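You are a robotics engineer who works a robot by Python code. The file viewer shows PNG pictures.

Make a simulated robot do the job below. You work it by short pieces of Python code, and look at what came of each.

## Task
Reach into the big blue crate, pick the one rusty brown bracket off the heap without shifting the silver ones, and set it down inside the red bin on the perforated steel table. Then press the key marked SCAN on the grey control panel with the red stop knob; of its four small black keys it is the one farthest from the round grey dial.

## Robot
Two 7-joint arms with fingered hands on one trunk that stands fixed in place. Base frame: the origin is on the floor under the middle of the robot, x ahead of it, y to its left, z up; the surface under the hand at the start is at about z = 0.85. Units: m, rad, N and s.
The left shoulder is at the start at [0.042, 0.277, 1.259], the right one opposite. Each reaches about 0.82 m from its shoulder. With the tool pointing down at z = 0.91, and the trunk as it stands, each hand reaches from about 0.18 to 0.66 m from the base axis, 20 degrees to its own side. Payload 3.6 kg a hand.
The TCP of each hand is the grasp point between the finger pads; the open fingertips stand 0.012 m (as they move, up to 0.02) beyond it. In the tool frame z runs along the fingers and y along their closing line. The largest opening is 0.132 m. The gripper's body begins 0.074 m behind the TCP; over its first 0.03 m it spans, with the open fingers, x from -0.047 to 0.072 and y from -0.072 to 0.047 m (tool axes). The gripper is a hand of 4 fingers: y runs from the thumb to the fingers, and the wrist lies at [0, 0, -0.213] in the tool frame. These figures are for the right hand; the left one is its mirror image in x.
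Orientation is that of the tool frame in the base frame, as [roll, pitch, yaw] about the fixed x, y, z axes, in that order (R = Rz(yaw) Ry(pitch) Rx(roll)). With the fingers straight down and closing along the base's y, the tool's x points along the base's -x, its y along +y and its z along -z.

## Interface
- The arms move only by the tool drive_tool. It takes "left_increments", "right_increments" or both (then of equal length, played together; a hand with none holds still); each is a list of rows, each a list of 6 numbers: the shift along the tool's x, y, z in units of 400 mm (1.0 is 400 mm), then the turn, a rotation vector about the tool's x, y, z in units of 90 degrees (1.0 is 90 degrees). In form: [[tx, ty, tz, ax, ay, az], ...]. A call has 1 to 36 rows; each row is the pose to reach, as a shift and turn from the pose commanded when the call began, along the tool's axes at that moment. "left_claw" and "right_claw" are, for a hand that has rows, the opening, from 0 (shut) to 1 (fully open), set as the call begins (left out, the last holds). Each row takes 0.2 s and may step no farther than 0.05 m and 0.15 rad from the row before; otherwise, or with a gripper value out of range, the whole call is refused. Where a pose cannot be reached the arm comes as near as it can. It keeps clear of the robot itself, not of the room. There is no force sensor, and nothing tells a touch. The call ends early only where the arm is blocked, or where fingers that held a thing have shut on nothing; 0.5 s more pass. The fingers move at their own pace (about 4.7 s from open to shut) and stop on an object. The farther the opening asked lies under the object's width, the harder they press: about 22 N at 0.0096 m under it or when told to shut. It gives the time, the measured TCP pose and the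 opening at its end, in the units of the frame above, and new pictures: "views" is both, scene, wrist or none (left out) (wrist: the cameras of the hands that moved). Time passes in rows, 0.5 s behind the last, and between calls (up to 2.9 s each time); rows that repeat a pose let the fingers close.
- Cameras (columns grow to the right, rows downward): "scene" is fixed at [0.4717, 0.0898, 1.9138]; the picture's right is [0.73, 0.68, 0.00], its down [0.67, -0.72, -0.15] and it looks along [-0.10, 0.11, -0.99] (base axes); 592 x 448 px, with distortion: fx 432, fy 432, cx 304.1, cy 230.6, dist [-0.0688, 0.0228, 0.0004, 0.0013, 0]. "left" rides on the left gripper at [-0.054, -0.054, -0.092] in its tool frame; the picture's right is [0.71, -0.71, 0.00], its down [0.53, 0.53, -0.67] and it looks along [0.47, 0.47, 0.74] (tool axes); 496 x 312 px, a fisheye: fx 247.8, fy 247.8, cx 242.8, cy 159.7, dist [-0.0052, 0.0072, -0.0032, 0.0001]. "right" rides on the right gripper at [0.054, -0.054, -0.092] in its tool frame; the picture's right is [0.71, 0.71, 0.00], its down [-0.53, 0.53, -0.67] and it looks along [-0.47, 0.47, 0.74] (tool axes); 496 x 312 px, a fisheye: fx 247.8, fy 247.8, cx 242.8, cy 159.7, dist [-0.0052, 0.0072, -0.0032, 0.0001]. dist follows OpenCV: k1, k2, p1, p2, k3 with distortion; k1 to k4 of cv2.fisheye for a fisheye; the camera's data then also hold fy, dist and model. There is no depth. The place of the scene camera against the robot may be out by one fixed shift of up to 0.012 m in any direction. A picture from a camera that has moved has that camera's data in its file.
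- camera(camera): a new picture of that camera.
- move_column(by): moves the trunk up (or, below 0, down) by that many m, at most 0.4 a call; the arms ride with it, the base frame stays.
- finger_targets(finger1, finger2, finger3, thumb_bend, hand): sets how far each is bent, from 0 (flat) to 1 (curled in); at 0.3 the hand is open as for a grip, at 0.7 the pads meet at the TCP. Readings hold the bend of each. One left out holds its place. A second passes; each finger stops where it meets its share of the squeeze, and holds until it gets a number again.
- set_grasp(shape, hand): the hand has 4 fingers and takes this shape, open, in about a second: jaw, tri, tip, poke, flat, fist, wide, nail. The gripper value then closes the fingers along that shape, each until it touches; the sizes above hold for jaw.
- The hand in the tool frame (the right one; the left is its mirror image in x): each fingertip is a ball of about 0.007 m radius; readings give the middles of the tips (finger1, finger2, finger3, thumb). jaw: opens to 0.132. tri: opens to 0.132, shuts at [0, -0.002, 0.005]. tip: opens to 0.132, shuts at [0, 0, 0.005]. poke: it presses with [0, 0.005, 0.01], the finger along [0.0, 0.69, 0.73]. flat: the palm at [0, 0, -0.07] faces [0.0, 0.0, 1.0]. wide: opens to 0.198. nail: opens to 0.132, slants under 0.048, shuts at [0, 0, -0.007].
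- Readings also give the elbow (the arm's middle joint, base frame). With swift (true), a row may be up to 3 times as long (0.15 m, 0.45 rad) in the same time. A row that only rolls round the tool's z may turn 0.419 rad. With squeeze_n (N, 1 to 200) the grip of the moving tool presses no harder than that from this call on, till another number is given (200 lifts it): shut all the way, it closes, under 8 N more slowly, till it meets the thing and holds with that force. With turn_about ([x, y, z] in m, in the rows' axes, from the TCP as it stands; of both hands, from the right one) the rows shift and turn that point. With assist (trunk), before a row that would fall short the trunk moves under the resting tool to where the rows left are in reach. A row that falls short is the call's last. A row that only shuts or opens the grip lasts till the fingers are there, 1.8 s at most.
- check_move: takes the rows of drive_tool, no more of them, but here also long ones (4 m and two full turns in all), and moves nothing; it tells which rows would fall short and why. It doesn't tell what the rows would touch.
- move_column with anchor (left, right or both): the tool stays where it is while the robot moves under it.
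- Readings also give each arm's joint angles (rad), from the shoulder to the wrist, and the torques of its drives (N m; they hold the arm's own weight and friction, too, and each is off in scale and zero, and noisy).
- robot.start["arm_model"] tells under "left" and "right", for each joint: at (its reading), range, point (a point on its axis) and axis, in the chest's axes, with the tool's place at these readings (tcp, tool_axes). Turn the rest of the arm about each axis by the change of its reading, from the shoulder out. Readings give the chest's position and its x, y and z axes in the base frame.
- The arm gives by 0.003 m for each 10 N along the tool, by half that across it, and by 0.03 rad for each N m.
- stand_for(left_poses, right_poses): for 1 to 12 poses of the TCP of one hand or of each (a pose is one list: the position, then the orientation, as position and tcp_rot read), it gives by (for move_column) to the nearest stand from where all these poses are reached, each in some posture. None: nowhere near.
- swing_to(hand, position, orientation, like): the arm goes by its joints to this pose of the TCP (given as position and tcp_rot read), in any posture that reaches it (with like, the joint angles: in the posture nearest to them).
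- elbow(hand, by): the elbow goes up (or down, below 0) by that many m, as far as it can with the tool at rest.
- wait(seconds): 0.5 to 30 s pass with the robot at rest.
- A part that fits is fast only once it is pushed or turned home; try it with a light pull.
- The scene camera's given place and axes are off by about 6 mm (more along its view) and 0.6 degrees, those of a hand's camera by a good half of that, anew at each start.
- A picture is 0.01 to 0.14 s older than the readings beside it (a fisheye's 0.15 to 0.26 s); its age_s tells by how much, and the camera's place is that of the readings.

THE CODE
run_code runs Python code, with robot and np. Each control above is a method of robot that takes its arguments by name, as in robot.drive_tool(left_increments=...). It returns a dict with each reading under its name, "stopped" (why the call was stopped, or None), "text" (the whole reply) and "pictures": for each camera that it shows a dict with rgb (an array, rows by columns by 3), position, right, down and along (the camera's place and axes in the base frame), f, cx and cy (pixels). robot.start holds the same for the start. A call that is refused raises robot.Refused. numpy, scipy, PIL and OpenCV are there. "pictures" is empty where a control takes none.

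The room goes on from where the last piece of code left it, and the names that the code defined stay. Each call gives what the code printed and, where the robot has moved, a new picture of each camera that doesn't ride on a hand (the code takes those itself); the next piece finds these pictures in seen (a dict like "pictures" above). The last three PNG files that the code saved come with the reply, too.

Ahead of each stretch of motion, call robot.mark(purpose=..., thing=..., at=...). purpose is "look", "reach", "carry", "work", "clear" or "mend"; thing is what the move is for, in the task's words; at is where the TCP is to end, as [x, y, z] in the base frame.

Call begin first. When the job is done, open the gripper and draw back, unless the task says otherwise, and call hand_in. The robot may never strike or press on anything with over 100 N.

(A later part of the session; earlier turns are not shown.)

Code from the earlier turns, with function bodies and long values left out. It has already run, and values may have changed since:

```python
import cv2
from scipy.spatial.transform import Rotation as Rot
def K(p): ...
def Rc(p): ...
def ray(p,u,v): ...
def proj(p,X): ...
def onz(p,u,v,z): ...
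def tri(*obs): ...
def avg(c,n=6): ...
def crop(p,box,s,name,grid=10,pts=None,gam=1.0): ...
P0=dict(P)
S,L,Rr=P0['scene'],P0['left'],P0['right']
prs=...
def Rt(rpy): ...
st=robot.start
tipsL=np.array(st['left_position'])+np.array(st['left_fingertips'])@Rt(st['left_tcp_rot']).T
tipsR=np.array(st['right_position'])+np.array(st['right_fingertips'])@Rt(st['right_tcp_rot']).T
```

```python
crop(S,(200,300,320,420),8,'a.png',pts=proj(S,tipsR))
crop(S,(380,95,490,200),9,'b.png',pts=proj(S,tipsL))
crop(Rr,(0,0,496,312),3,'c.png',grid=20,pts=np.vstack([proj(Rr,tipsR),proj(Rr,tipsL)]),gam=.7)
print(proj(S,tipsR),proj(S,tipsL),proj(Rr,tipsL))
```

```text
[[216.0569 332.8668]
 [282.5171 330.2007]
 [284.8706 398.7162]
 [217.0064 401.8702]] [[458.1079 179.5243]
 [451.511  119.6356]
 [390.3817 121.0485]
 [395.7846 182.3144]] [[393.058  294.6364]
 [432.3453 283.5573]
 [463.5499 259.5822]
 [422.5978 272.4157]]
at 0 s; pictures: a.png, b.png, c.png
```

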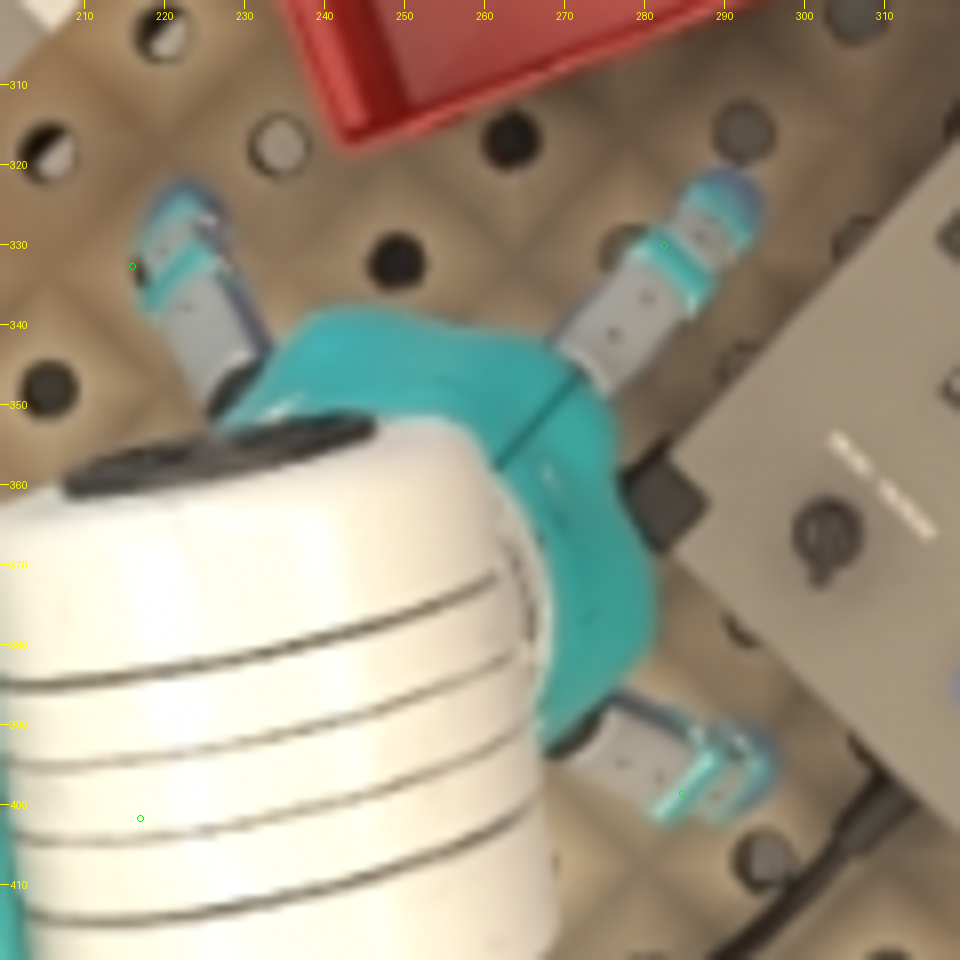

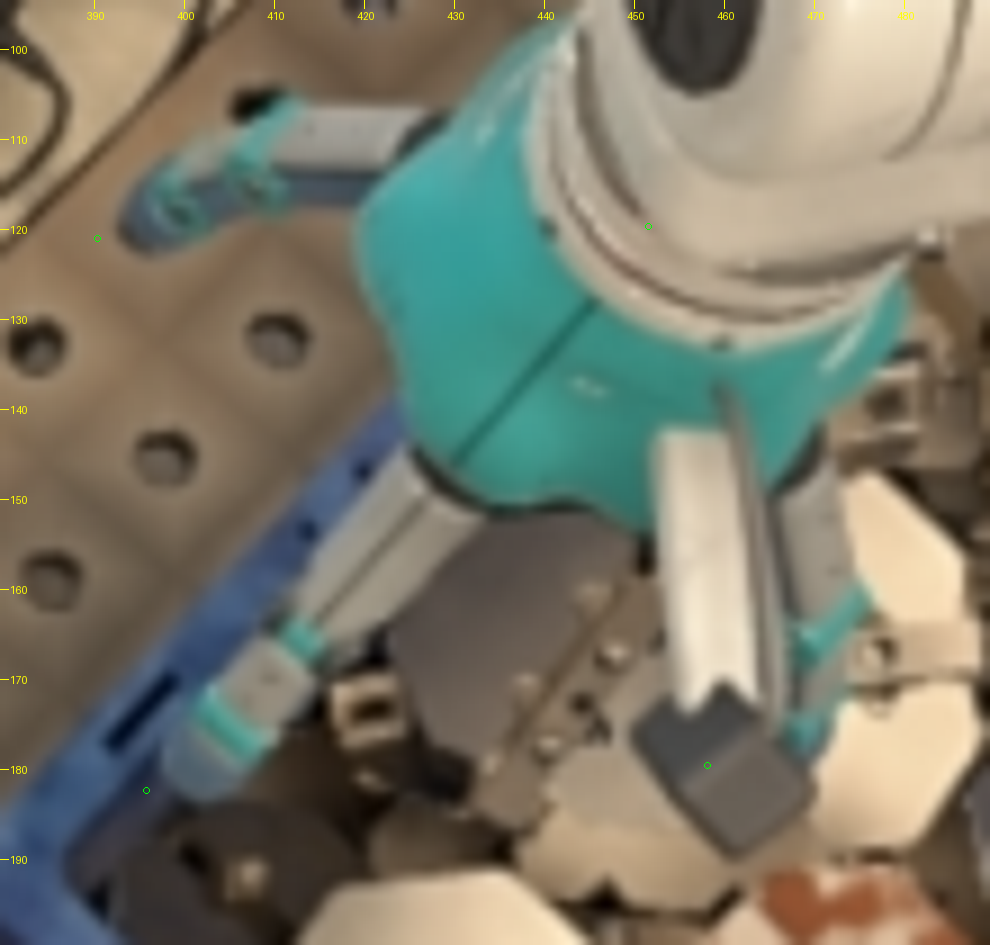

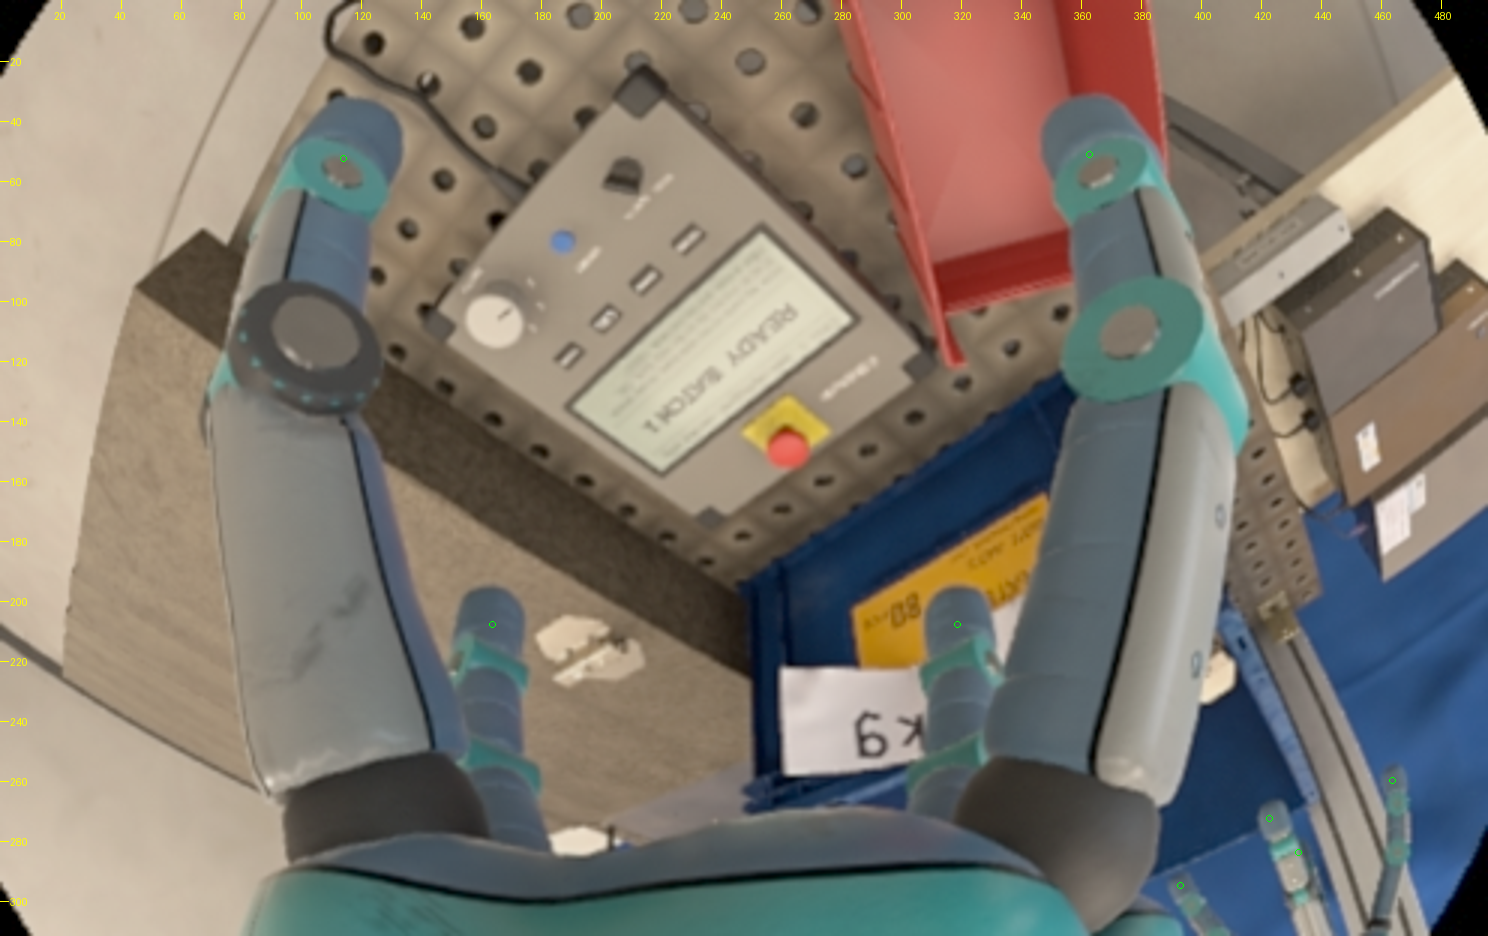

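```python
from scipy.optimize import least_squares
from scipy.ndimage import map_coordinates, gaussian_filter
def gradmag(p):
    g=np.log(p['rgb'].astype(float)+20); out=0
    for c in range(3):
        out=out+gaussian_filter(g[...,c],.7,order=(0,1))**2+gaussian_filter(g[...,c],.7,order=(1,0))**2
    return np.sqrt(out)
th=np.linspace(0,2*np.pi,24,endpoint=False)
def findhole(p,G,X,r=.008,w=3.5):
    c=proj(p,X)[0]; H,W=G.shape
    if not(8<c[0]<W-8 and 8<c[1]<H-8): return None
    ring=proj(p,X+np.c_[r*np.cos(th),r*np.sin(th),0*th]); best=(0,)
    for du in np.arange(-w,w+.01,.25):
        for dv in np.arange(-w,w+.01,.25):
            v=map_coordinates(G,[ring[:,1]+dv,ring[:,0]+du],order=1); s=np.exp(np.log(v+1e-3).mean())
            if s>best[0]: best=(s,c[0]+du,c[1]+dv,du,dv)
    return best
holes={}
for nm,p,o,yaw in [('S',S,(0.4828,0.0856),-0.008),('R',Rr,(0.4753,0.0698),0),('L',L,(0.4753,0.0698),0)]:
    G=gradmag(p); hs=[]
    for i in range(-3,8):
        for j in range(-6,14):
            X=np.array([o[0],o[1],.85])+Rot.from_euler('z',yaw).apply([i*.0502 if nm=='S' else i*.05,j*.0502 if nm=='S' else j*.0497,0])
            b=findhole(p,G,X,w=3.5 if nm!='L' else 6)
            if b and b[0]>(0.2 if nm!='L' else .3): hs.append((i,j)+b)
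    holes[nm]=hs
    crop(p,(0,0,p['rgb'].shape[1],p['rgb'].shape[0]),2 if nm=='S' else 3,nm+'.png',grid=40,pts=[h[3:5] for h in hs])
    print(nm,len(hs))
print(holes['L'])
```

```text
S 134
R 112
L 21
[(-3, 3, np.float64(0.7874392744112033), np.float64(352.7400222294924), np.float64(13.58748336112805), np.float64(-0.75), np.float64(3.75)), (-3, 4, np.float64(0.6307999984269368), np.float64(335.1480942646138), np.float64(27.512371601453196), np.float64(0.0), np.float64(3.75)), (-1, 9, np.float64(0.4074373117708072), np.float64(208.39155496788206), np.float64(61.82513117407626), np.float64(-2.75), np.float64(-6.0)), (-1, 12, np.float64(0.33251129520983147), np.float64(163.85395177724928), np.float64(106.33858372288891), np.float64(-5.75), np.float64(-6.0)), (-1, 13, np.float64(0.3415854813370695), np.float64(152.45596883595798), np.float64(119.43244690256478), np.float64(-6.0), np.float64(-5.75)), (0, 7, np.float64(0.5084793016784539), np.float64(224.77230720646554), np.float64(20.10966822171889), np.float64(-2.0), np.float64(2.75)), (0, 8, np.float64(0.46502830766993464), np.float64(207.1173536378775), np.float64(38.169821225040295), np.float64(-2.0), np.float64(3.0)), (0, 11, np.float64(0.6183412714399829), np.float64(164.85642093135556), np.float64(81.37728579886623), np.float64(0.25), np.float64(-3.75)), (0, 13, np.float64(0.3780921487856336), np.float64(138.13287202392553), np.float64(116.05328496939163), np.float64(-4.0), np.float64(2.5)), (1, 12, np.float64(0.34347989181486177), np.float64(141.6476106732345), np.float64(93.30918854525628), np.float64(6.0), np.float64(6.0)), (2, 9, np.float64(0.5125634296165678), np.float64(151.6849682770959), np.float64(24.849176553559573), np.float64(-3.5), np.float64(2.25)), (4, 10, np.float64(0.4399601263361386), np.float64(101.84516293350066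), np.float64(14.97322851134129), np.float64(-4.25), np.float64(0.5)), (4, 12, np.float64(0.36152449283778626), np.float64(90.04057034253489), np.float64(51.00036335456363), np.float64(4.0), np.float64(0.5)), (4, 13, np.float64(0.4448340489823874), np.float64(76.85542862636956), np.float64(63.03524637766239), np.float64(-1.25), np.float64(-3.75)), (5, 11, np.float64(0.3282935893616162), np.float64(73.35468876892892), np.float64(21.973698033097406), np.float64(-6.0), np.float64(0.75)), (5, 12, np.float64(0.4991091393010103), np.float64(72.70238068181462), np.float64(41.80552708433905), np.float64(2.0), np.float64(2.75)), (5, 13, np.float64(0.35425196228692396), np.float64(57.36512862826123), np.float64(56.23245370546374), np.float64(-6.0), np.float64(0.5)), (6, 11, np.float64(0.3487933290988041), np.float64(58.290076424334956), np.float64(11.155384610320453), np.float64(-6.0), np.float64(1.0)), (6, 12, np.float64(0.494231389293192), np.float64(55.208283708694324), np.float64(32.96006563392592), np.float64(-1.0), np.float64(4.75)), (7, 12, np.float64(0.3958321992418505), np.float64(45.63854694972164), np.float64(23.027571162695466), np.float64(3.0), np.float64(5.0)), (7, 13, np.float64(0.430435300391656), np.float64(40.81372718585902), np.float64(33.87710486430025), np.float64(4.5), np.float64(-1.25))]
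at 0 s; pictures: S.png, R.png, L.png
```

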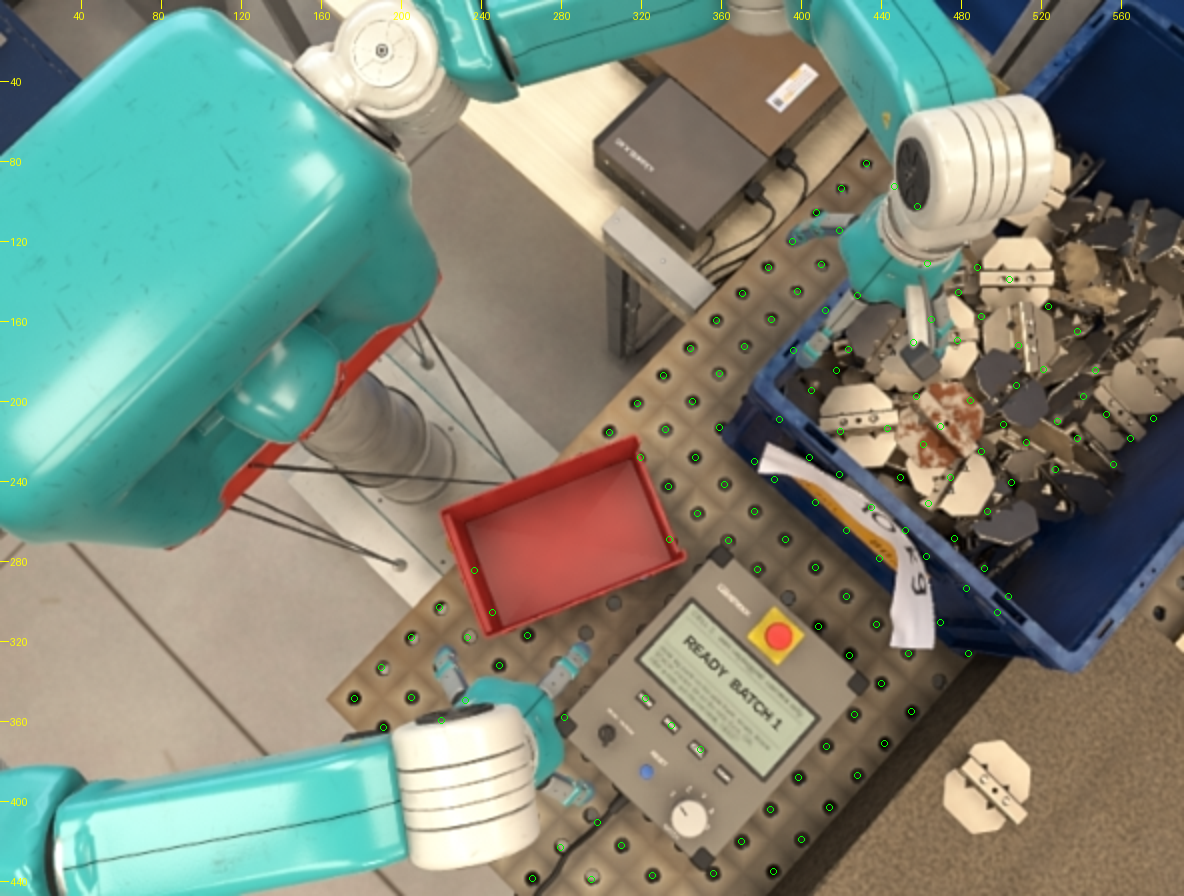

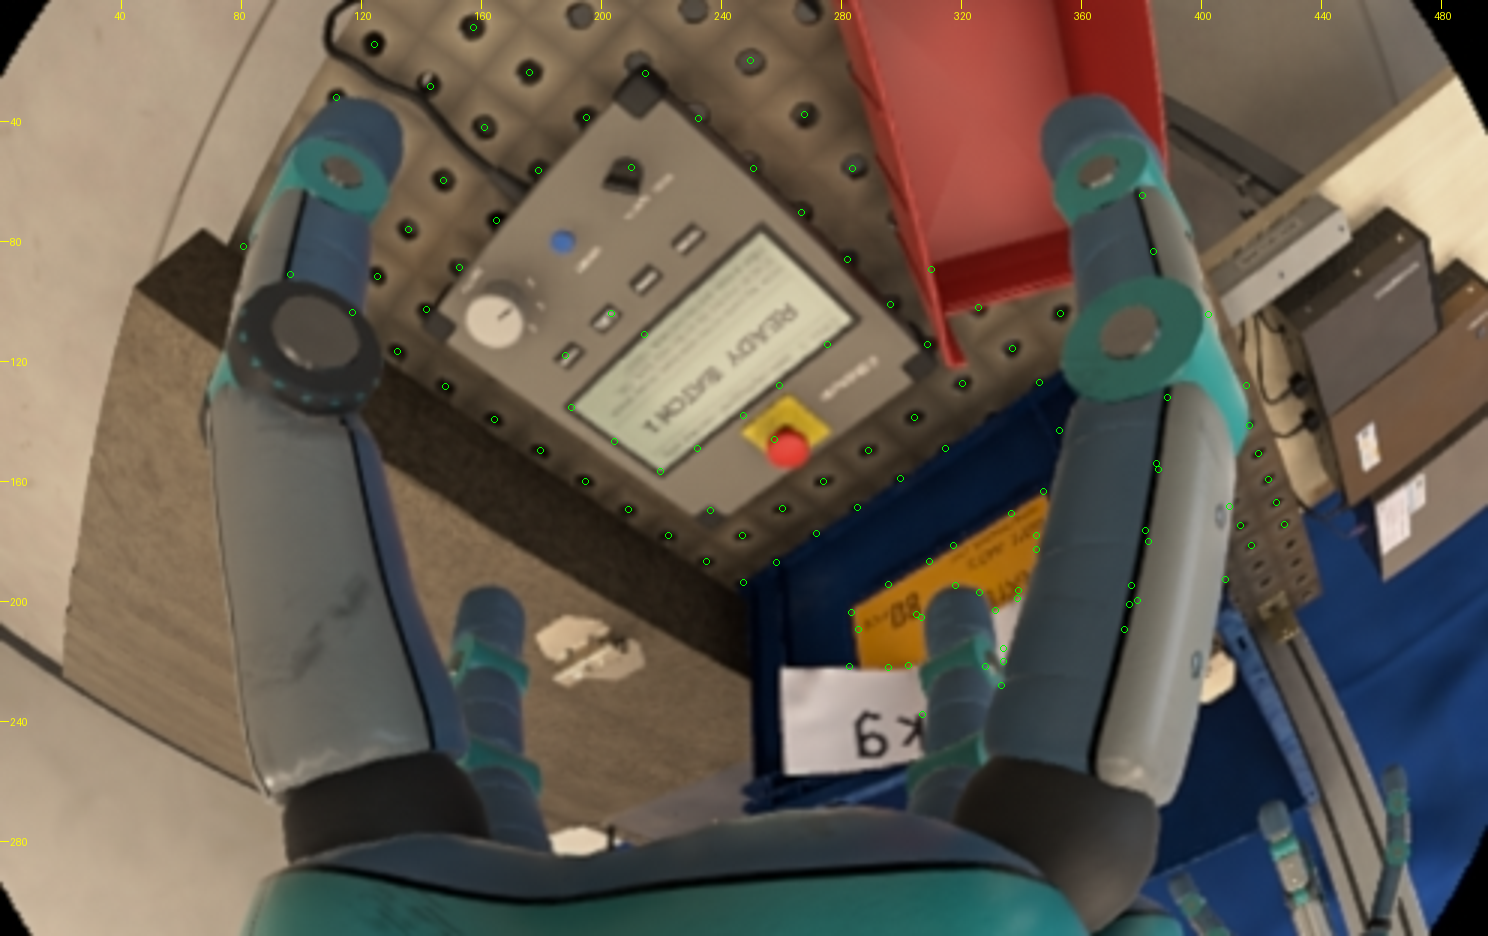

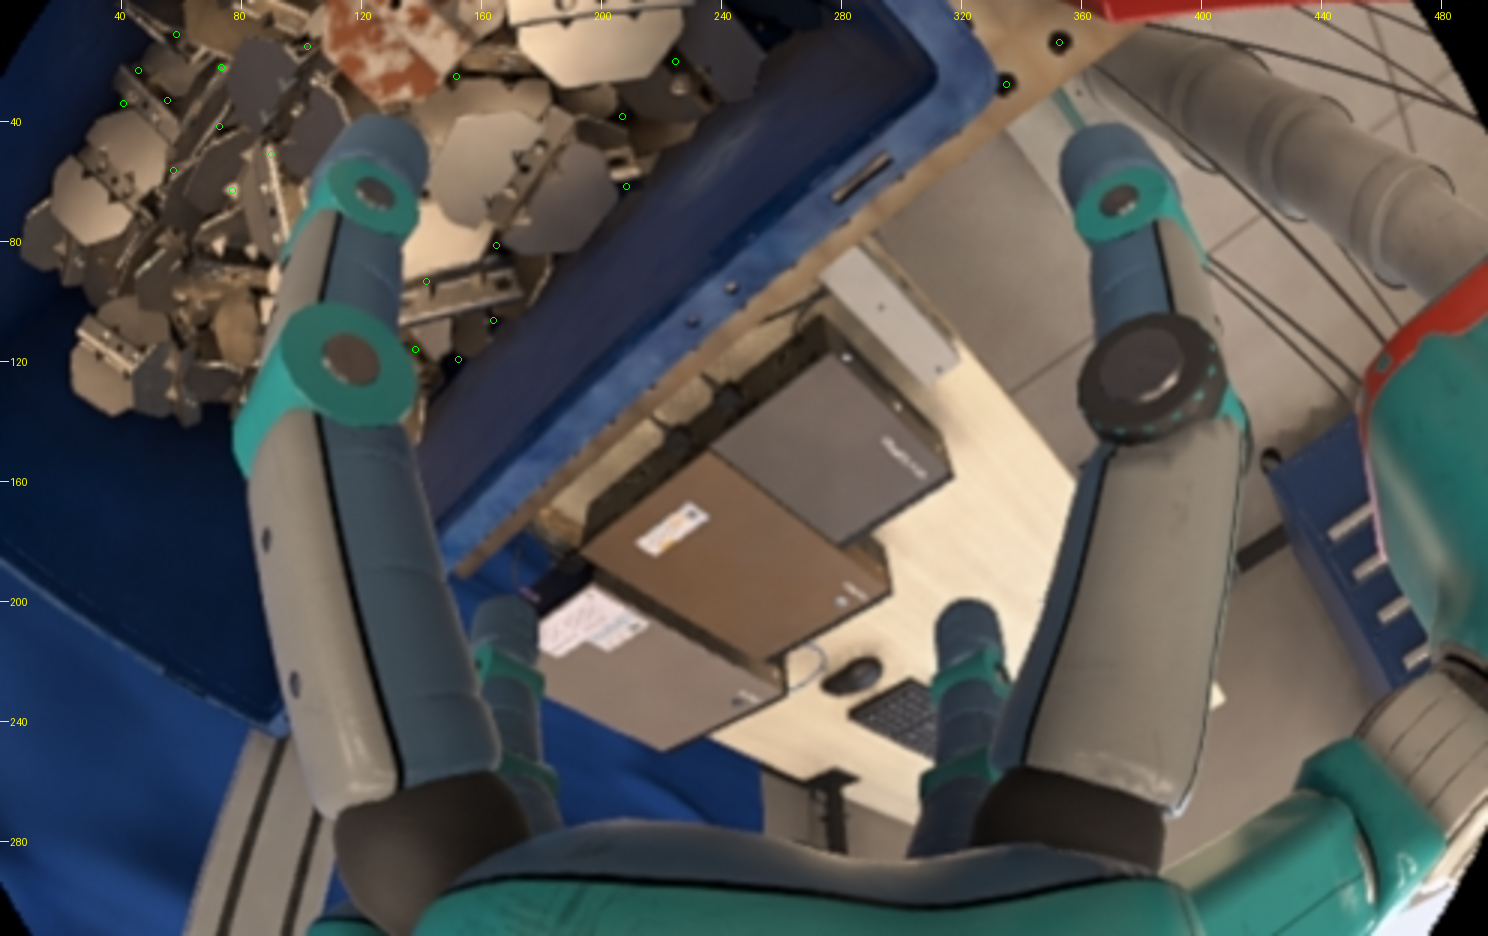

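```python
def corr(p,c):
    R0=Rot.from_matrix(Rc(p)).as_matrix(); R=R0@Rot.from_rotvec(c[3:]).as_matrix()
    q=dict(p); q['position']=np.array(p['position'])+R0@c[:3]; q['right'],q['down'],q['along']=R.T; return q
def inl(nm,p):
    hs=np.array(holes[nm],float)
    n=np.array([(lambda d:d[:2]/d[2])(Rc(p).T@ray(p,*h[3:5])[1]) for h in hs])*p['f']
    Hm,m=cv2.findHomography(hs[:,:2],n,cv2.RANSAC,0.6); return hs[m.ravel()>0]
HS,HR=inl('S',S),inl('R',Rr); HL=np.array(holes['L'][:2],float); print(len(HS),len(HR))
nomt=np.array([[.073,0,.005],[0,.073,.005],[-.073,0,.005],[0,-.073,.005]])
tR=np.array(st['right_position'])+nomt@Rt(st['right_tcp_rot']).T
tL=np.array(st['left_position'])+(nomt*[-1,1,1])@Rt(st['left_tcp_rot']).T
pics={'S':(S,0),'L':(L,1),'R':(Rr,2)}
known=[('S',tR[0],(222.5,326.3),1),('S',tR[1],(290,325),1),('S',tR[2],(291.8,395),1),('S',tL[2],(397,118.5),1),('S',tL[3],(402,179),1),
('R',tR[0],(363,47.5),2.5),('R',tR[1],(318.5,205.5),1.5),('R',tR[2],(163.3,206),1.5),('R',tR[3],(117,48.5),2.5),
('L',tL[0],(126,54),2.5),('L',tL[1],(168.3,209),1.5),('L',tL[2],(322.5,210),1.5),('L',tL[3],(369.5,56.5),2.5),
('R',tL[0],(393.5,294.5),1.5),('R',tL[2],(464,258.5),1.5),('R',tL[3],(423.5,271.3),1.5)]
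shared={n:[('S',a),('R',b)] for n,a,b in prs[:11]}
shared.update({'spot':[('S',(467.3,207.3)),('L',(139,5.5))],'oc1':[('S',(478,190.5)),('L',(125,34))],'oc2':[('S',(491,204)),('L',(107,15))],'rs':[('S',(484,199.3)),('L',(117,20.5))],
's1':[('S',(435,191)),('L',(187,28.5))],'s2':[('S',(417,193)),('L',(215,24))],'t':[('S',(435,204.5)),('L',(188,7))],'hole':[('S',(444,172.5)),('L',(174.3,55.5))],
'qr':[('S',(388.5,50.5)),('L',(230.3,171))],'slot':[('S',(395.3,173.7)),('L',(287,59))],'rh1':[('S',(413.7,153.3)),('L',(243.5,95.5))],'rh2':[('S',(419.8,146.7)),('L',(230,107))],'screw':[('S',(331.5,130.3)),('L',(293,102))],'bump':[('S',(407.3,191.7)),('L',(225.7,28.5))]})
def BA(pics,known,shared,hl,verbose=True):
    names=list(shared)
    X0=[tri(*[(pics[k][0],*uv) for k,uv in shared[n]])[0] for n in names]
    x0=np.r_[np.zeros(18),.4753,.0698,.85,0,.05,np.ravel(X0)]
    def res(x):
        C=x[:18].reshape(3,6); g=x[18:23]; X=x[23:].reshape(-1,3)
        Q={k:corr(p,C[i]) for k,(p,i) in pics.items()}; r=[]
        r.append(C[0]/([.01]*3+[.0105]*3)); r.append(C[1]/([.003]*3+[.006]*3)); r.append(C[2]/([.003]*3+[.006]*3))
        r.append([(g[2]-.85)/.004,(g[4]-.05)/.0002])
        for k,h in hl.items():
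            W=g[:3]+Rot.from_euler('z',g[3]).apply(np.c_[h[:,:2]*g[4],0*h[:,0]]); r.append(((proj(Q[k],W)-h[:,3:5])/.5).ravel())
        for k,W,uv,s in known: r.append((proj(Q[k],W)[0]-uv)/s)
        for k in Q:
            idx=[(i,uv) for i,n in enumerate(names) for kk,uv in shared[n] if kk==k]
            if idx: r.append(((proj(Q[k],X[[i for i,_ in idx]])-np.array([uv for _,uv in idx]))/.6).ravel())
        return np.concatenate(r)
    s=least_squares(res,x0,loss='soft_l1',f_scale=2,x_scale=.01)
    cov=np.linalg.inv(s.jac.T@s.jac); sd=np.sqrt(np.diag(cov))
    C=s.x[:18].reshape(3,6); X=dict(zip(names,s.x[23:].reshape(-1,3)))
    if verbose:
        print('cost',s.cost,len(s.fun));print(C);print(sd[:18].reshape(3,6));print('grid',s.x[18:23],sd[18:23])
        for i,n in enumerate(names): print(n,X[n],sd[23+3*i:26+3*i],[round(float(np.linalg.norm(proj(corr(pics[k][0],C[pics[k][1]]),X[n])[0]-uv)),1) for k,uv in shared[n]])
    return C,X,s.x[18:23]
hl={'S':HS,'R':HR,'L':HL}
C,XX,grid=BA(pics,known,shared,hl)
Sc,Lc,Rcc=corr(S,C[0]),corr(L,C[1]),corr(Rr,C[2])
```

```text
50 37
cost 24.79919388793622 330
[[-0.0049  0.0103 -0.0007  0.0054 -0.0086 -0.0064]
 [-0.0031 -0.0024 -0.0004  0.0041 -0.0016 -0.0078]
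 [ 0.0001  0.0011 -0.0008 -0.0029  0.0001  0.0027]]
[[0.0022 0.0017 0.0015 0.0019 0.0026 0.0021]
 [0.0008 0.0007 0.0009 0.003  0.0037 0.0029]
 [0.0006 0.0006 0.0008 0.0021 0.0018 0.0018]]
grid [ 0.4773  0.0738  0.8467 -0.0011  0.0502] [0.0009 0.0008 0.0018 0.0021 0.0001]
key1 [0.5774 0.0185 0.9012] [0.0016 0.0013 0.0048] [0.1, 0.1]
key2 [0.6171 0.0185 0.9023] [0.0018 0.0013 0.0045] [0.2, 0.2]
key3 [0.658  0.0185 0.9002] [0.002  0.0013 0.0044] [0.1, 0.1]
key4 [0.698  0.0182 0.9012] [0.0021 0.0013 0.0042] [0.2, 0.2]
blue [ 0.6326 -0.0386  0.9027] [0.002  0.0012 0.0048] [0.1, 0.1]
d1 [0.5416 0.1371 0.8998] [0.0014 0.0017 0.0041] [0.1, 0.1]
d2 [0.5415 0.0472 0.9006] [0.0014 0.0014 0.0047] [0.1, 0.1]
d3 [0.7337 0.0475 0.9005] [0.0022 0.0014 0.004 ] [0.0, 0.0]
d4 [0.7344 0.1368 0.8985] [0.0021 0.0016 0.0039] [0.0, 0.0]
red [0.6372 0.1734 0.9256] [0.0016 0.0017 0.0035] [0.1, 0.1]
dial [ 0.6976 -0.0409  0.9238] [0.0021 0.0012 0.0041] [0.1, 0.1]
spot [0.5939 0.4591 1.0006] [0.0029 0.0049 0.0128] [0.0, 0.0]
oc1 [0.5875 0.5073 0.9961] [0.0035 0.0086 0.0177] [0.4, 0.3]
oc2 [0.6276 0.5002 0.9988] [0.0032 0.0052 0.0107] [0.5, 0.4]
rs [0.6101 0.4991 0.9958] [0.0034 0.0063 0.0132] [0.5, 0.4]
s1 [0.521  0.4554 0.9569] [0.0013 0.006  0.0179] [0.0, 0.0]
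s2 [0.4943 0.42   0.9657] [0.0012 0.0029 0.0104] [0.3, 0.2]
t [0.5405 0.4244 0.9757] [0.0014 0.0035 0.0121] [0.2, 0.1]
hole [0.5078 0.5035 0.9562] [0.0013 0.0163 0.0379] [0.0, 0.0]
qr [0.1665 0.7439 0.7942] [0.0042 0.0063 0.0094] [0.1, 0.2]
slot [0.4354 0.3654 1.1206] [0.0013 0.001  0.0036] [0.5, 0.2]
rh1 [0.4349 0.4203 1.1193] [0.0016 0.0019 0.0047] [0.1, 0.0]
rh2 [0.4347 0.4392 1.1181] [0.0017 0.0023 0.0049] [0.1, 0.1]
screw [0.2038 0.4671 0.7609] [0.0036 0.003  0.0085] [0.1, 0.1]
bump [0.4752 0.4217 0.9258] [0.0014 0.0028 0.0102] [0.3, 0.2]
at 0 s; pictures: none, as the robot has not moved
```

```python
for n,uv,z in [('rim in near',(386,191),1.12),('rim in far',(535,326),1.12),('rim out near',(376,190),1.12),('rim out far',(537,336),1.12),('rim in back',(561,6),1.12),
 ('hole',(472.7,211.2),1.0),('ribA1',(458.5,200),1.0),('ribA2',(463,194),1.0),('ribB1',(482,228),1.0),('ribB2',(488,222.5),1.0),
 ('o',(459,233),.985),('o',(447,215),.985),('o',(478,190.5),.985),('o',(491,204),.985),
 ('bin floor',(232.3,261),.85),('bin floor',(314.5,229.5),.85),('bin floor',(335,280),.85),('bin floor',(251.5,312.5),.85),
 ('paper',(445,323),1.1),('paper',(466,323),1.1),('paper',(379,235),1.1)]:
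    print(n,onz(Sc,*uv,z))
X,e=tri((Sc,342.5,279),(Rcc,316,121.5));print(X,e)
for uv in [(219.5,255.5),(317.5,216.5),(343,279),(243,318)]: print('bin rim',onz(Sc,*uv,X[2]))
print('paper',tri((Sc,445,323),(Rcc,260,222)),tri((Sc,466.5,323.5),(Rcc,261,257.5)))
# loose bracket
for n,a,b in [('hole',(497,394.7),(195.6,222)),('ribend',(508.3,411.8),(183.7,225.8)),('ribend2',(513.5,406.3),(189.2,228.7)),('ribs',(480.2,383.5),(202.3,214)),('c',(471,402),(188,204.5)),('c',(485.5,416.6),(178,211.3)),('c',(472.5,387.5),(199,206.3)),('c',(500.7,369.3),(214.7,221)),('c',(514.7,383.3),(205.5,226.6))]:
    print(n,tri((Sc,*a),(Rcc,*b)))
down=[np.pi,0,np.pi]
print(robot.stand_for(left_poses=[[.606,.46,.99]+down,[.606,.46,1.2]+down,[.40,.11,1.2]+down,[.40,.11,.87]+down])['text'])
print(robot.stand_for(right_poses=[[.577,.018,.91]+down])['text'])
```

```text
rim in near [0.4454 0.3273 1.12  ]
rim in far [0.8118 0.326  1.12  ]
rim out near [0.4304 0.3158 1.12  ]
rim out far [0.8258 0.3147 1.12  ]
rim in back [0.4498 0.881  1.12  ]
hole [0.6081 0.4608 1.    ]
ribA1 [0.5695 0.4585 1.    ]
ribA2 [0.5681 0.4756 1.    ]
ribB1 [0.6466 0.4462 1.    ]
ribB2 [0.6485 0.4646 1.    ]
o [0.6193 0.4088 0.985 ]
o [0.5741 0.4212 0.985 ]
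o [0.589  0.5115 0.985 ]
o [0.6299 0.5078 0.985 ]
bin floor [0.2764 0.0191 0.85  ]
bin floor [0.3708 0.2159 0.85  ]
bin floor [0.4928 0.1587 0.85  ]
bin floor [ 0.3986 -0.0381  0.85  ]
paper [0.6916 0.221  1.1   ]
paper [0.7205 0.2477 1.1   ]
paper [0.492  0.2599 1.1   ]
[0.5008 0.1623 0.9732] [0.0003640286640888782, 0.0003640286640887261]
bin rim [0.2704 0.0153 0.9732]
bin rim [0.3678 0.2259 0.9732]
bin rim [0.5019 0.1629 0.9732]
bin rim [ 0.4023 -0.0455  0.9732]
paper (array([0.7039, 0.2298, 1.0518]), [0.0006431423402135187, 0.0006431423402136682]) (array([0.7149, 0.2422, 1.1245]), [0.0006462168415415405, 0.0006462168415416866])
hole (array([0.9066, 0.2059, 0.9694]), [0.00033485269147652866, 0.0003348526914766272])
ribend (array([0.9475, 0.1951, 0.9694]), [0.0007831261914416029, 0.0007831261914414333])
ribend2 (array([0.9467, 0.212 , 0.9712]), [0.0005765909227414238, 0.0005765909227415537])
ribs (array([0.8672, 0.1989, 0.9655]), [0.0012008890938312651, 0.0012008890938312693])
c (array([0.8834, 0.1594, 0.9484]), [0.000730421843289768, 0.0007304218432898159])
c (array([0.9259, 0.157 , 0.9506]), [0.0001526180256900387, 0.00015261802569006619])
c (array([0.8661, 0.1839, 0.9494]), [0.0002093242581011821, 0.00020932425810115518])
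c (array([0.8866, 0.2547, 0.9511]), [0.0004928388666441787, 0.0004928388666444617])
c (array([0.927 , 0.2531, 0.9529]), [0.00033259116984579474, 0.0003325911698457852])
by: None
by: None
at 0 s; pictures: scene
```

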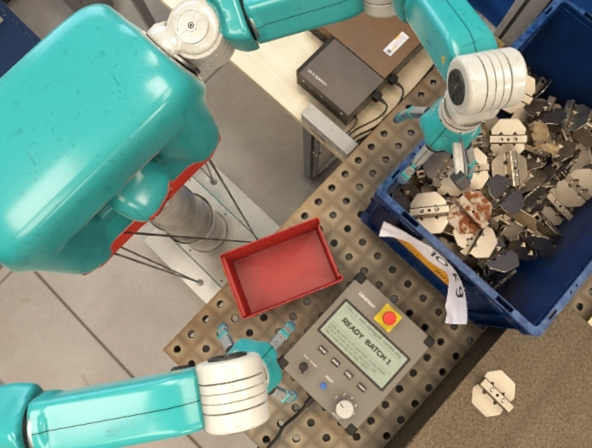

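```python
AM=robot.start['arm_model']
def chestT(r): return np.array(r['chest position']),np.array(r['chest axes']).T
def fk(h,q,ch=None):
    m=AM[h]; cp,cR=ch or chestT(st)
    R=np.eye(3);t=np.zeros(3);pts=[]
    for i in range(7):
        a=np.array(m['axis'][i]);a/=np.linalg.norm(a);p=np.array(m['point'][i]); pts.append(R@p+t)
        Ri=Rot.from_rotvec(a*(q[i]-m['at'][i])).as_matrix()
        t=t+R@(p-Ri@p);R=R@Ri
    return cp+cR@(R@np.array(m['tcp'])+t),cR@R@np.array(m['tool_axes']).T,cp+np.array(pts)@cR.T
for h in ['left','right']: print(fk(h,st[h+'_joint angles']))
for p in [[.606,.46,.99],[.606,.46,1.2],[.40,.11,1.2],[.39,.09,.87],[.39,.09,1.0],[.577,.018,.91]]:
    print(p,robot.stand_for(left_poses=[p+down])['text'],robot.stand_for(right_poses=[p+down])['text'])
def rows(p0,R0,poses):
    return [list(R0.T@(np.array(p)-p0)/.4)+list(Rot.from_matrix(R0.T@R).as_rotvec()/(np.pi/2)) for p,R in poses]
RD=Rt(down)
cmd={h:(np.array(st[h+'_position']),Rt(st[h+'_tcp_rot'])) for h in ['left','right']}
print(robot.check_move(left_increments=rows(*cmd['left'],[([.606,.46,1.2],RD),([.606,.46,.99],RD)]))['text'])
print(robot.check_move(right_increments=rows(*cmd['right'],[([.577,.018,1.0],RD),([.577,.018,.91],RD)]))['text'])
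```

```text
(array([0.4507, 0.3983, 1.2457]), array([[-1.0001, -0.0012, -0.0012],
       [-0.0012,  1.    , -0.0006],
       [ 0.0012, -0.0006, -1.0001]]), array([[0.02  , 0.2144, 1.2437],
       [0.0401, 0.2772, 1.2604],
       [0.0885, 0.3555, 1.2778],
       [0.2225, 0.5222, 1.3309],
       [0.3054, 0.4994, 1.3752],
       [0.4509, 0.3984, 1.4585],
       [0.4508, 0.3984, 1.4035]]))
(array([ 0.4793, -0.042 ,  1.244 ]), array([[-1.0001,  0.0019,  0.0005],
       [ 0.0019,  1.    ,  0.0003],
       [-0.0005,  0.0003, -1.0001]]), array([[ 0.02  , -0.2147,  1.2437],
       [ 0.0365, -0.2733,  1.2742],
       [ 0.1102, -0.2778,  1.3317],
       [ 0.2915, -0.2624,  1.4561],
       [ 0.3635, -0.1995,  1.4701],
       [ 0.4792, -0.042 ,  1.4569],
       [ 0.4793, -0.042 ,  1.4019]]))
[0.606, 0.46, 0.99] by: None by: None
[0.606, 0.46, 1.2] by: None by: None
[0.4, 0.11, 1.2] by: 0.0 by: 0.1
[0.39, 0.09, 0.87] by: 0.0 by: -0.2
[0.39, 0.09, 1.0] by: 0.0 by: -0.1
[0.577, 0.018, 0.91] by: None by: None
left hand would fall short: row 1 (row 1: the arm is stretched; short by 0.008 m and 0.0 rad; another posture of the arm reaches the last pose; with assist the robot looks for a place from which the rows are in reach)
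left fingertips at the last pose, as now bent (base frame): [[0.677, 0.46, 0.987], [0.604, 0.533, 0.987], [0.531, 0.46, 0.987], [0.604, 0.387, 0.987]]
right hand would fall short: row 1, 2 (row 1: the arm would meet the robot's body; short by 0.027 m and 0.0 rad; the last pose is in reach with the trunk moved by -0.2 m; with assist the robot looks for a place from which the rows are in reach)
right fingertips at the last pose, as now bent (base frame): [[0.503, 0.019, 0.905], [0.575, 0.091, 0.905], [0.647, 0.019, 0.905], [0.575, -0.054, 0.905]]
at 0 s; pictures: scene
```

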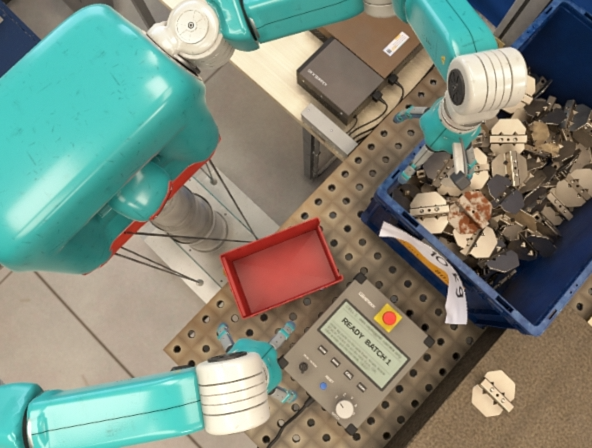

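```python
from scipy.spatial.transform import Slerp
from scipy.interpolate import PchipInterpolator, CubicSpline
def RL(camdir,lean=0,side=0):
    # left hand: camera toward azimuth camdir; lean>0 points the fingers toward that azimuth
    return (Rot.from_euler('z',camdir,degrees=True)*Rot.from_euler('x',side,degrees=True)*Rot.from_euler('y',-lean,degrees=True)*Rot.from_euler('z',45,degrees=True)).as_matrix()@RD
def line(p0,R0,p1,R1,n,ease=True):
    sl=Slerp([0,1],Rot.from_matrix([R0,R1])); out=[]
    for k in range(1,n+1):
        s=k/n
        if ease: s=s*s*(3-2*s)
        out.append((np.array(p0)+(np.array(p1)-p0)*s,sl(s).as_matrix()))
    return out
def chk(h,poses): print(robot.check_move(**{h+'_increments':rows(*cmd[h],poses)})['text'])
def go(h,poses,claw=None,**kw):
    global last
    a={h+'_increments':rows(*cmd[h],poses)}
    if claw is not None: a[h+'_claw']=claw
    r=robot.drive_tool(**a,**kw); cmd[h]=(np.array(poses[-1][0],float),poses[-1][1]); last=r
    print('stopped',r['stopped'],'cmd',cmd[h][0],'rot err',Rot.from_matrix(Rt(r[h+'_tcp_rot'])@cmd[h][1].T).as_rotvec()); print(r['text']); return r
R1=RL(-8.5,10)
print(R1[:,2],R1@[-.054,-.054,-.092])
pa=line(*cmd['left'],[.58,.464,1.14],R1,11)
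chk('left',pa)
for ln in [0,5,10]:
    chk('left',pa+[([.606,.46,1.05],RL(-8.5,ln)),([.606,.46,1.0],RL(-8.5,ln))])
chk('left',pa+[([.606,.46,1.0],RL(-8.5,5)),([.59,.46,1.2],RL(-8.5,5)),([.5,.3,1.2],RL(25,3)),([.39,.09,1.1],RL(64.4,0)),([.385,.09,.87],RL(64.4,0))])
```

```text
[ 0.1717 -0.0257 -0.9848] [ 0.0586 -0.0088  0.1039]
every row is in reach
left fingertips at the last pose, as now bent (base frame): [[0.636, 0.507, 1.146], [0.536, 0.523, 1.128], [0.521, 0.42, 1.128], [0.621, 0.405, 1.146]]
every row is in reach
left fingertips at the last pose, as now bent (base frame): [[0.663, 0.503, 0.997], [0.561, 0.519, 0.997], [0.545, 0.417, 0.997], [0.647, 0.401, 0.997]]
every row is in reach
left fingertips at the last pose, as now bent (base frame): [[0.663, 0.503, 1.002], [0.561, 0.519, 0.993], [0.546, 0.417, 0.993], [0.648, 0.401, 1.002]]
every row is in reach
left fingertips at the last pose, as now bent (base frame): [[0.663, 0.503, 1.006], [0.562, 0.519, 0.988], [0.547, 0.416, 0.988], [0.647, 0.401, 1.006]]
every row is in reach
left fingertips at the last pose, as now bent (base frame): [[0.359, 0.159, 0.867], [0.314, 0.066, 0.867], [0.407, 0.021, 0.867], [0.452, 0.114, 0.867]]
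at 0 s; pictures: scene
```

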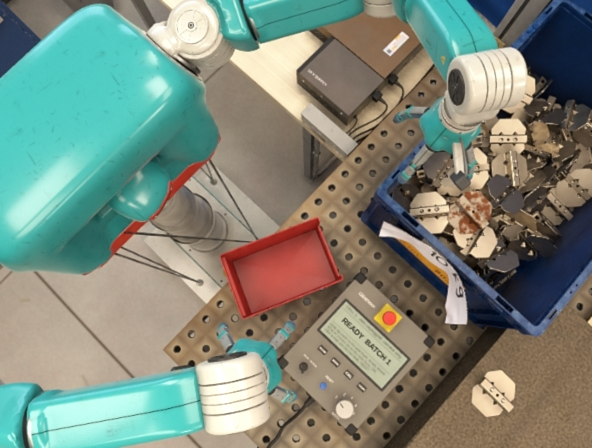

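```python
pa=line(*cmd['left'],[.597,.462,1.135],RL(-8.5,4),11)
chk('left',pa)
robot.mark(purpose='reach',thing='rusty brown bracket',at=[.607,.461,1.0])
r=go('left',pa,claw=.45)
r1=r; L1=avg('left'); L1c=corr(L1,C[1])
crop(L1,(0,0,496,312),3,'a.png',grid=20)
crop(L1,(165,0,325,130),8,'b.png')
print(fk('left',r['left_joint angles'],chestT(r))[2])
```

```text
every row is in reach
left fingertips at the last pose, as now bent (base frame): [[0.654, 0.505, 1.136], [0.552, 0.521, 1.128], [0.536, 0.419, 1.128], [0.638, 0.403, 1.136]]
stopped None cmd [0.597 0.462 1.135] rot err [ 0.0004  0.0008 -0.0006]
time: 3.5
left_position: [0.5955, 0.463, 1.1373]
left_tcp_rot: [-3.093, 0.049, -2.504]
left_width: 0.0582
left_shape: jaw
left_bend: [0.52, 0.52, 0.52, 0.52]
left_fingertips: [[-0.0355, -0.0005, 0.0054], [-0.0005, 0.0363, 0.0055], [0.0353, -0.0004, 0.0062], [0.0, -0.0358, 0.0067]]
left_joint angles: [1.494, 1.028, -1.204, 0.794, -1.529, 1.658, -0.85]
left_joint torques: [15.49, 5.4, 3.18, 0.12, -0.02, -0.07, -0.08]
left_elbow: [0.2917, 0.4601, 1.3047]
right_position: [0.4823, -0.0427, 1.2424]
right_tcp_rot: [-3.141, 0.0, 3.141]
right_width: 0.1322
right_shape: jaw
right_bend: [0.3, 0.3, 0.3, 0.3]
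right_fingertips: [[0.0722, -0.0007, 0.0048], [0.0002, 0.0722, 0.0049], [-0.0721, 0.0002, 0.005], [-0.0004, -0.0734, 0.0044]]
right_joint angles: [2.204, 0.531, -1.798, 1.175, -0.803, 1.503, 2.508]
right_joint torques: [14.05, 5.83, 4.57, -2.0, 0.14, -0.05, -0.27]
right_elbow: [0.2935, -0.264, 1.4511]
left joints allow a turn about the tool's z of: [2.094, -3.84]
trunk travel left (down, up): [-0.519, 0.157]
chest position: [0.0012, -0.0001, 1.2429]
chest axes: [[1.0, 0.0, -0.0083], [0.0, 1.0, -0.0001], [0.0083, 0.0001, 1.0]]
[[0.02   0.2144 1.2442]
 [0.0403 0.2769 1.2618]
 [0.1101 0.338  1.2746]
 [0.2918 0.4585 1.3069]
 [0.3848 0.4799 1.3224]
 [0.5774 0.4637 1.353 ]
 [0.5812 0.4632 1.2981]]
at 3 s; pictures: scene, a.png, b.png
```

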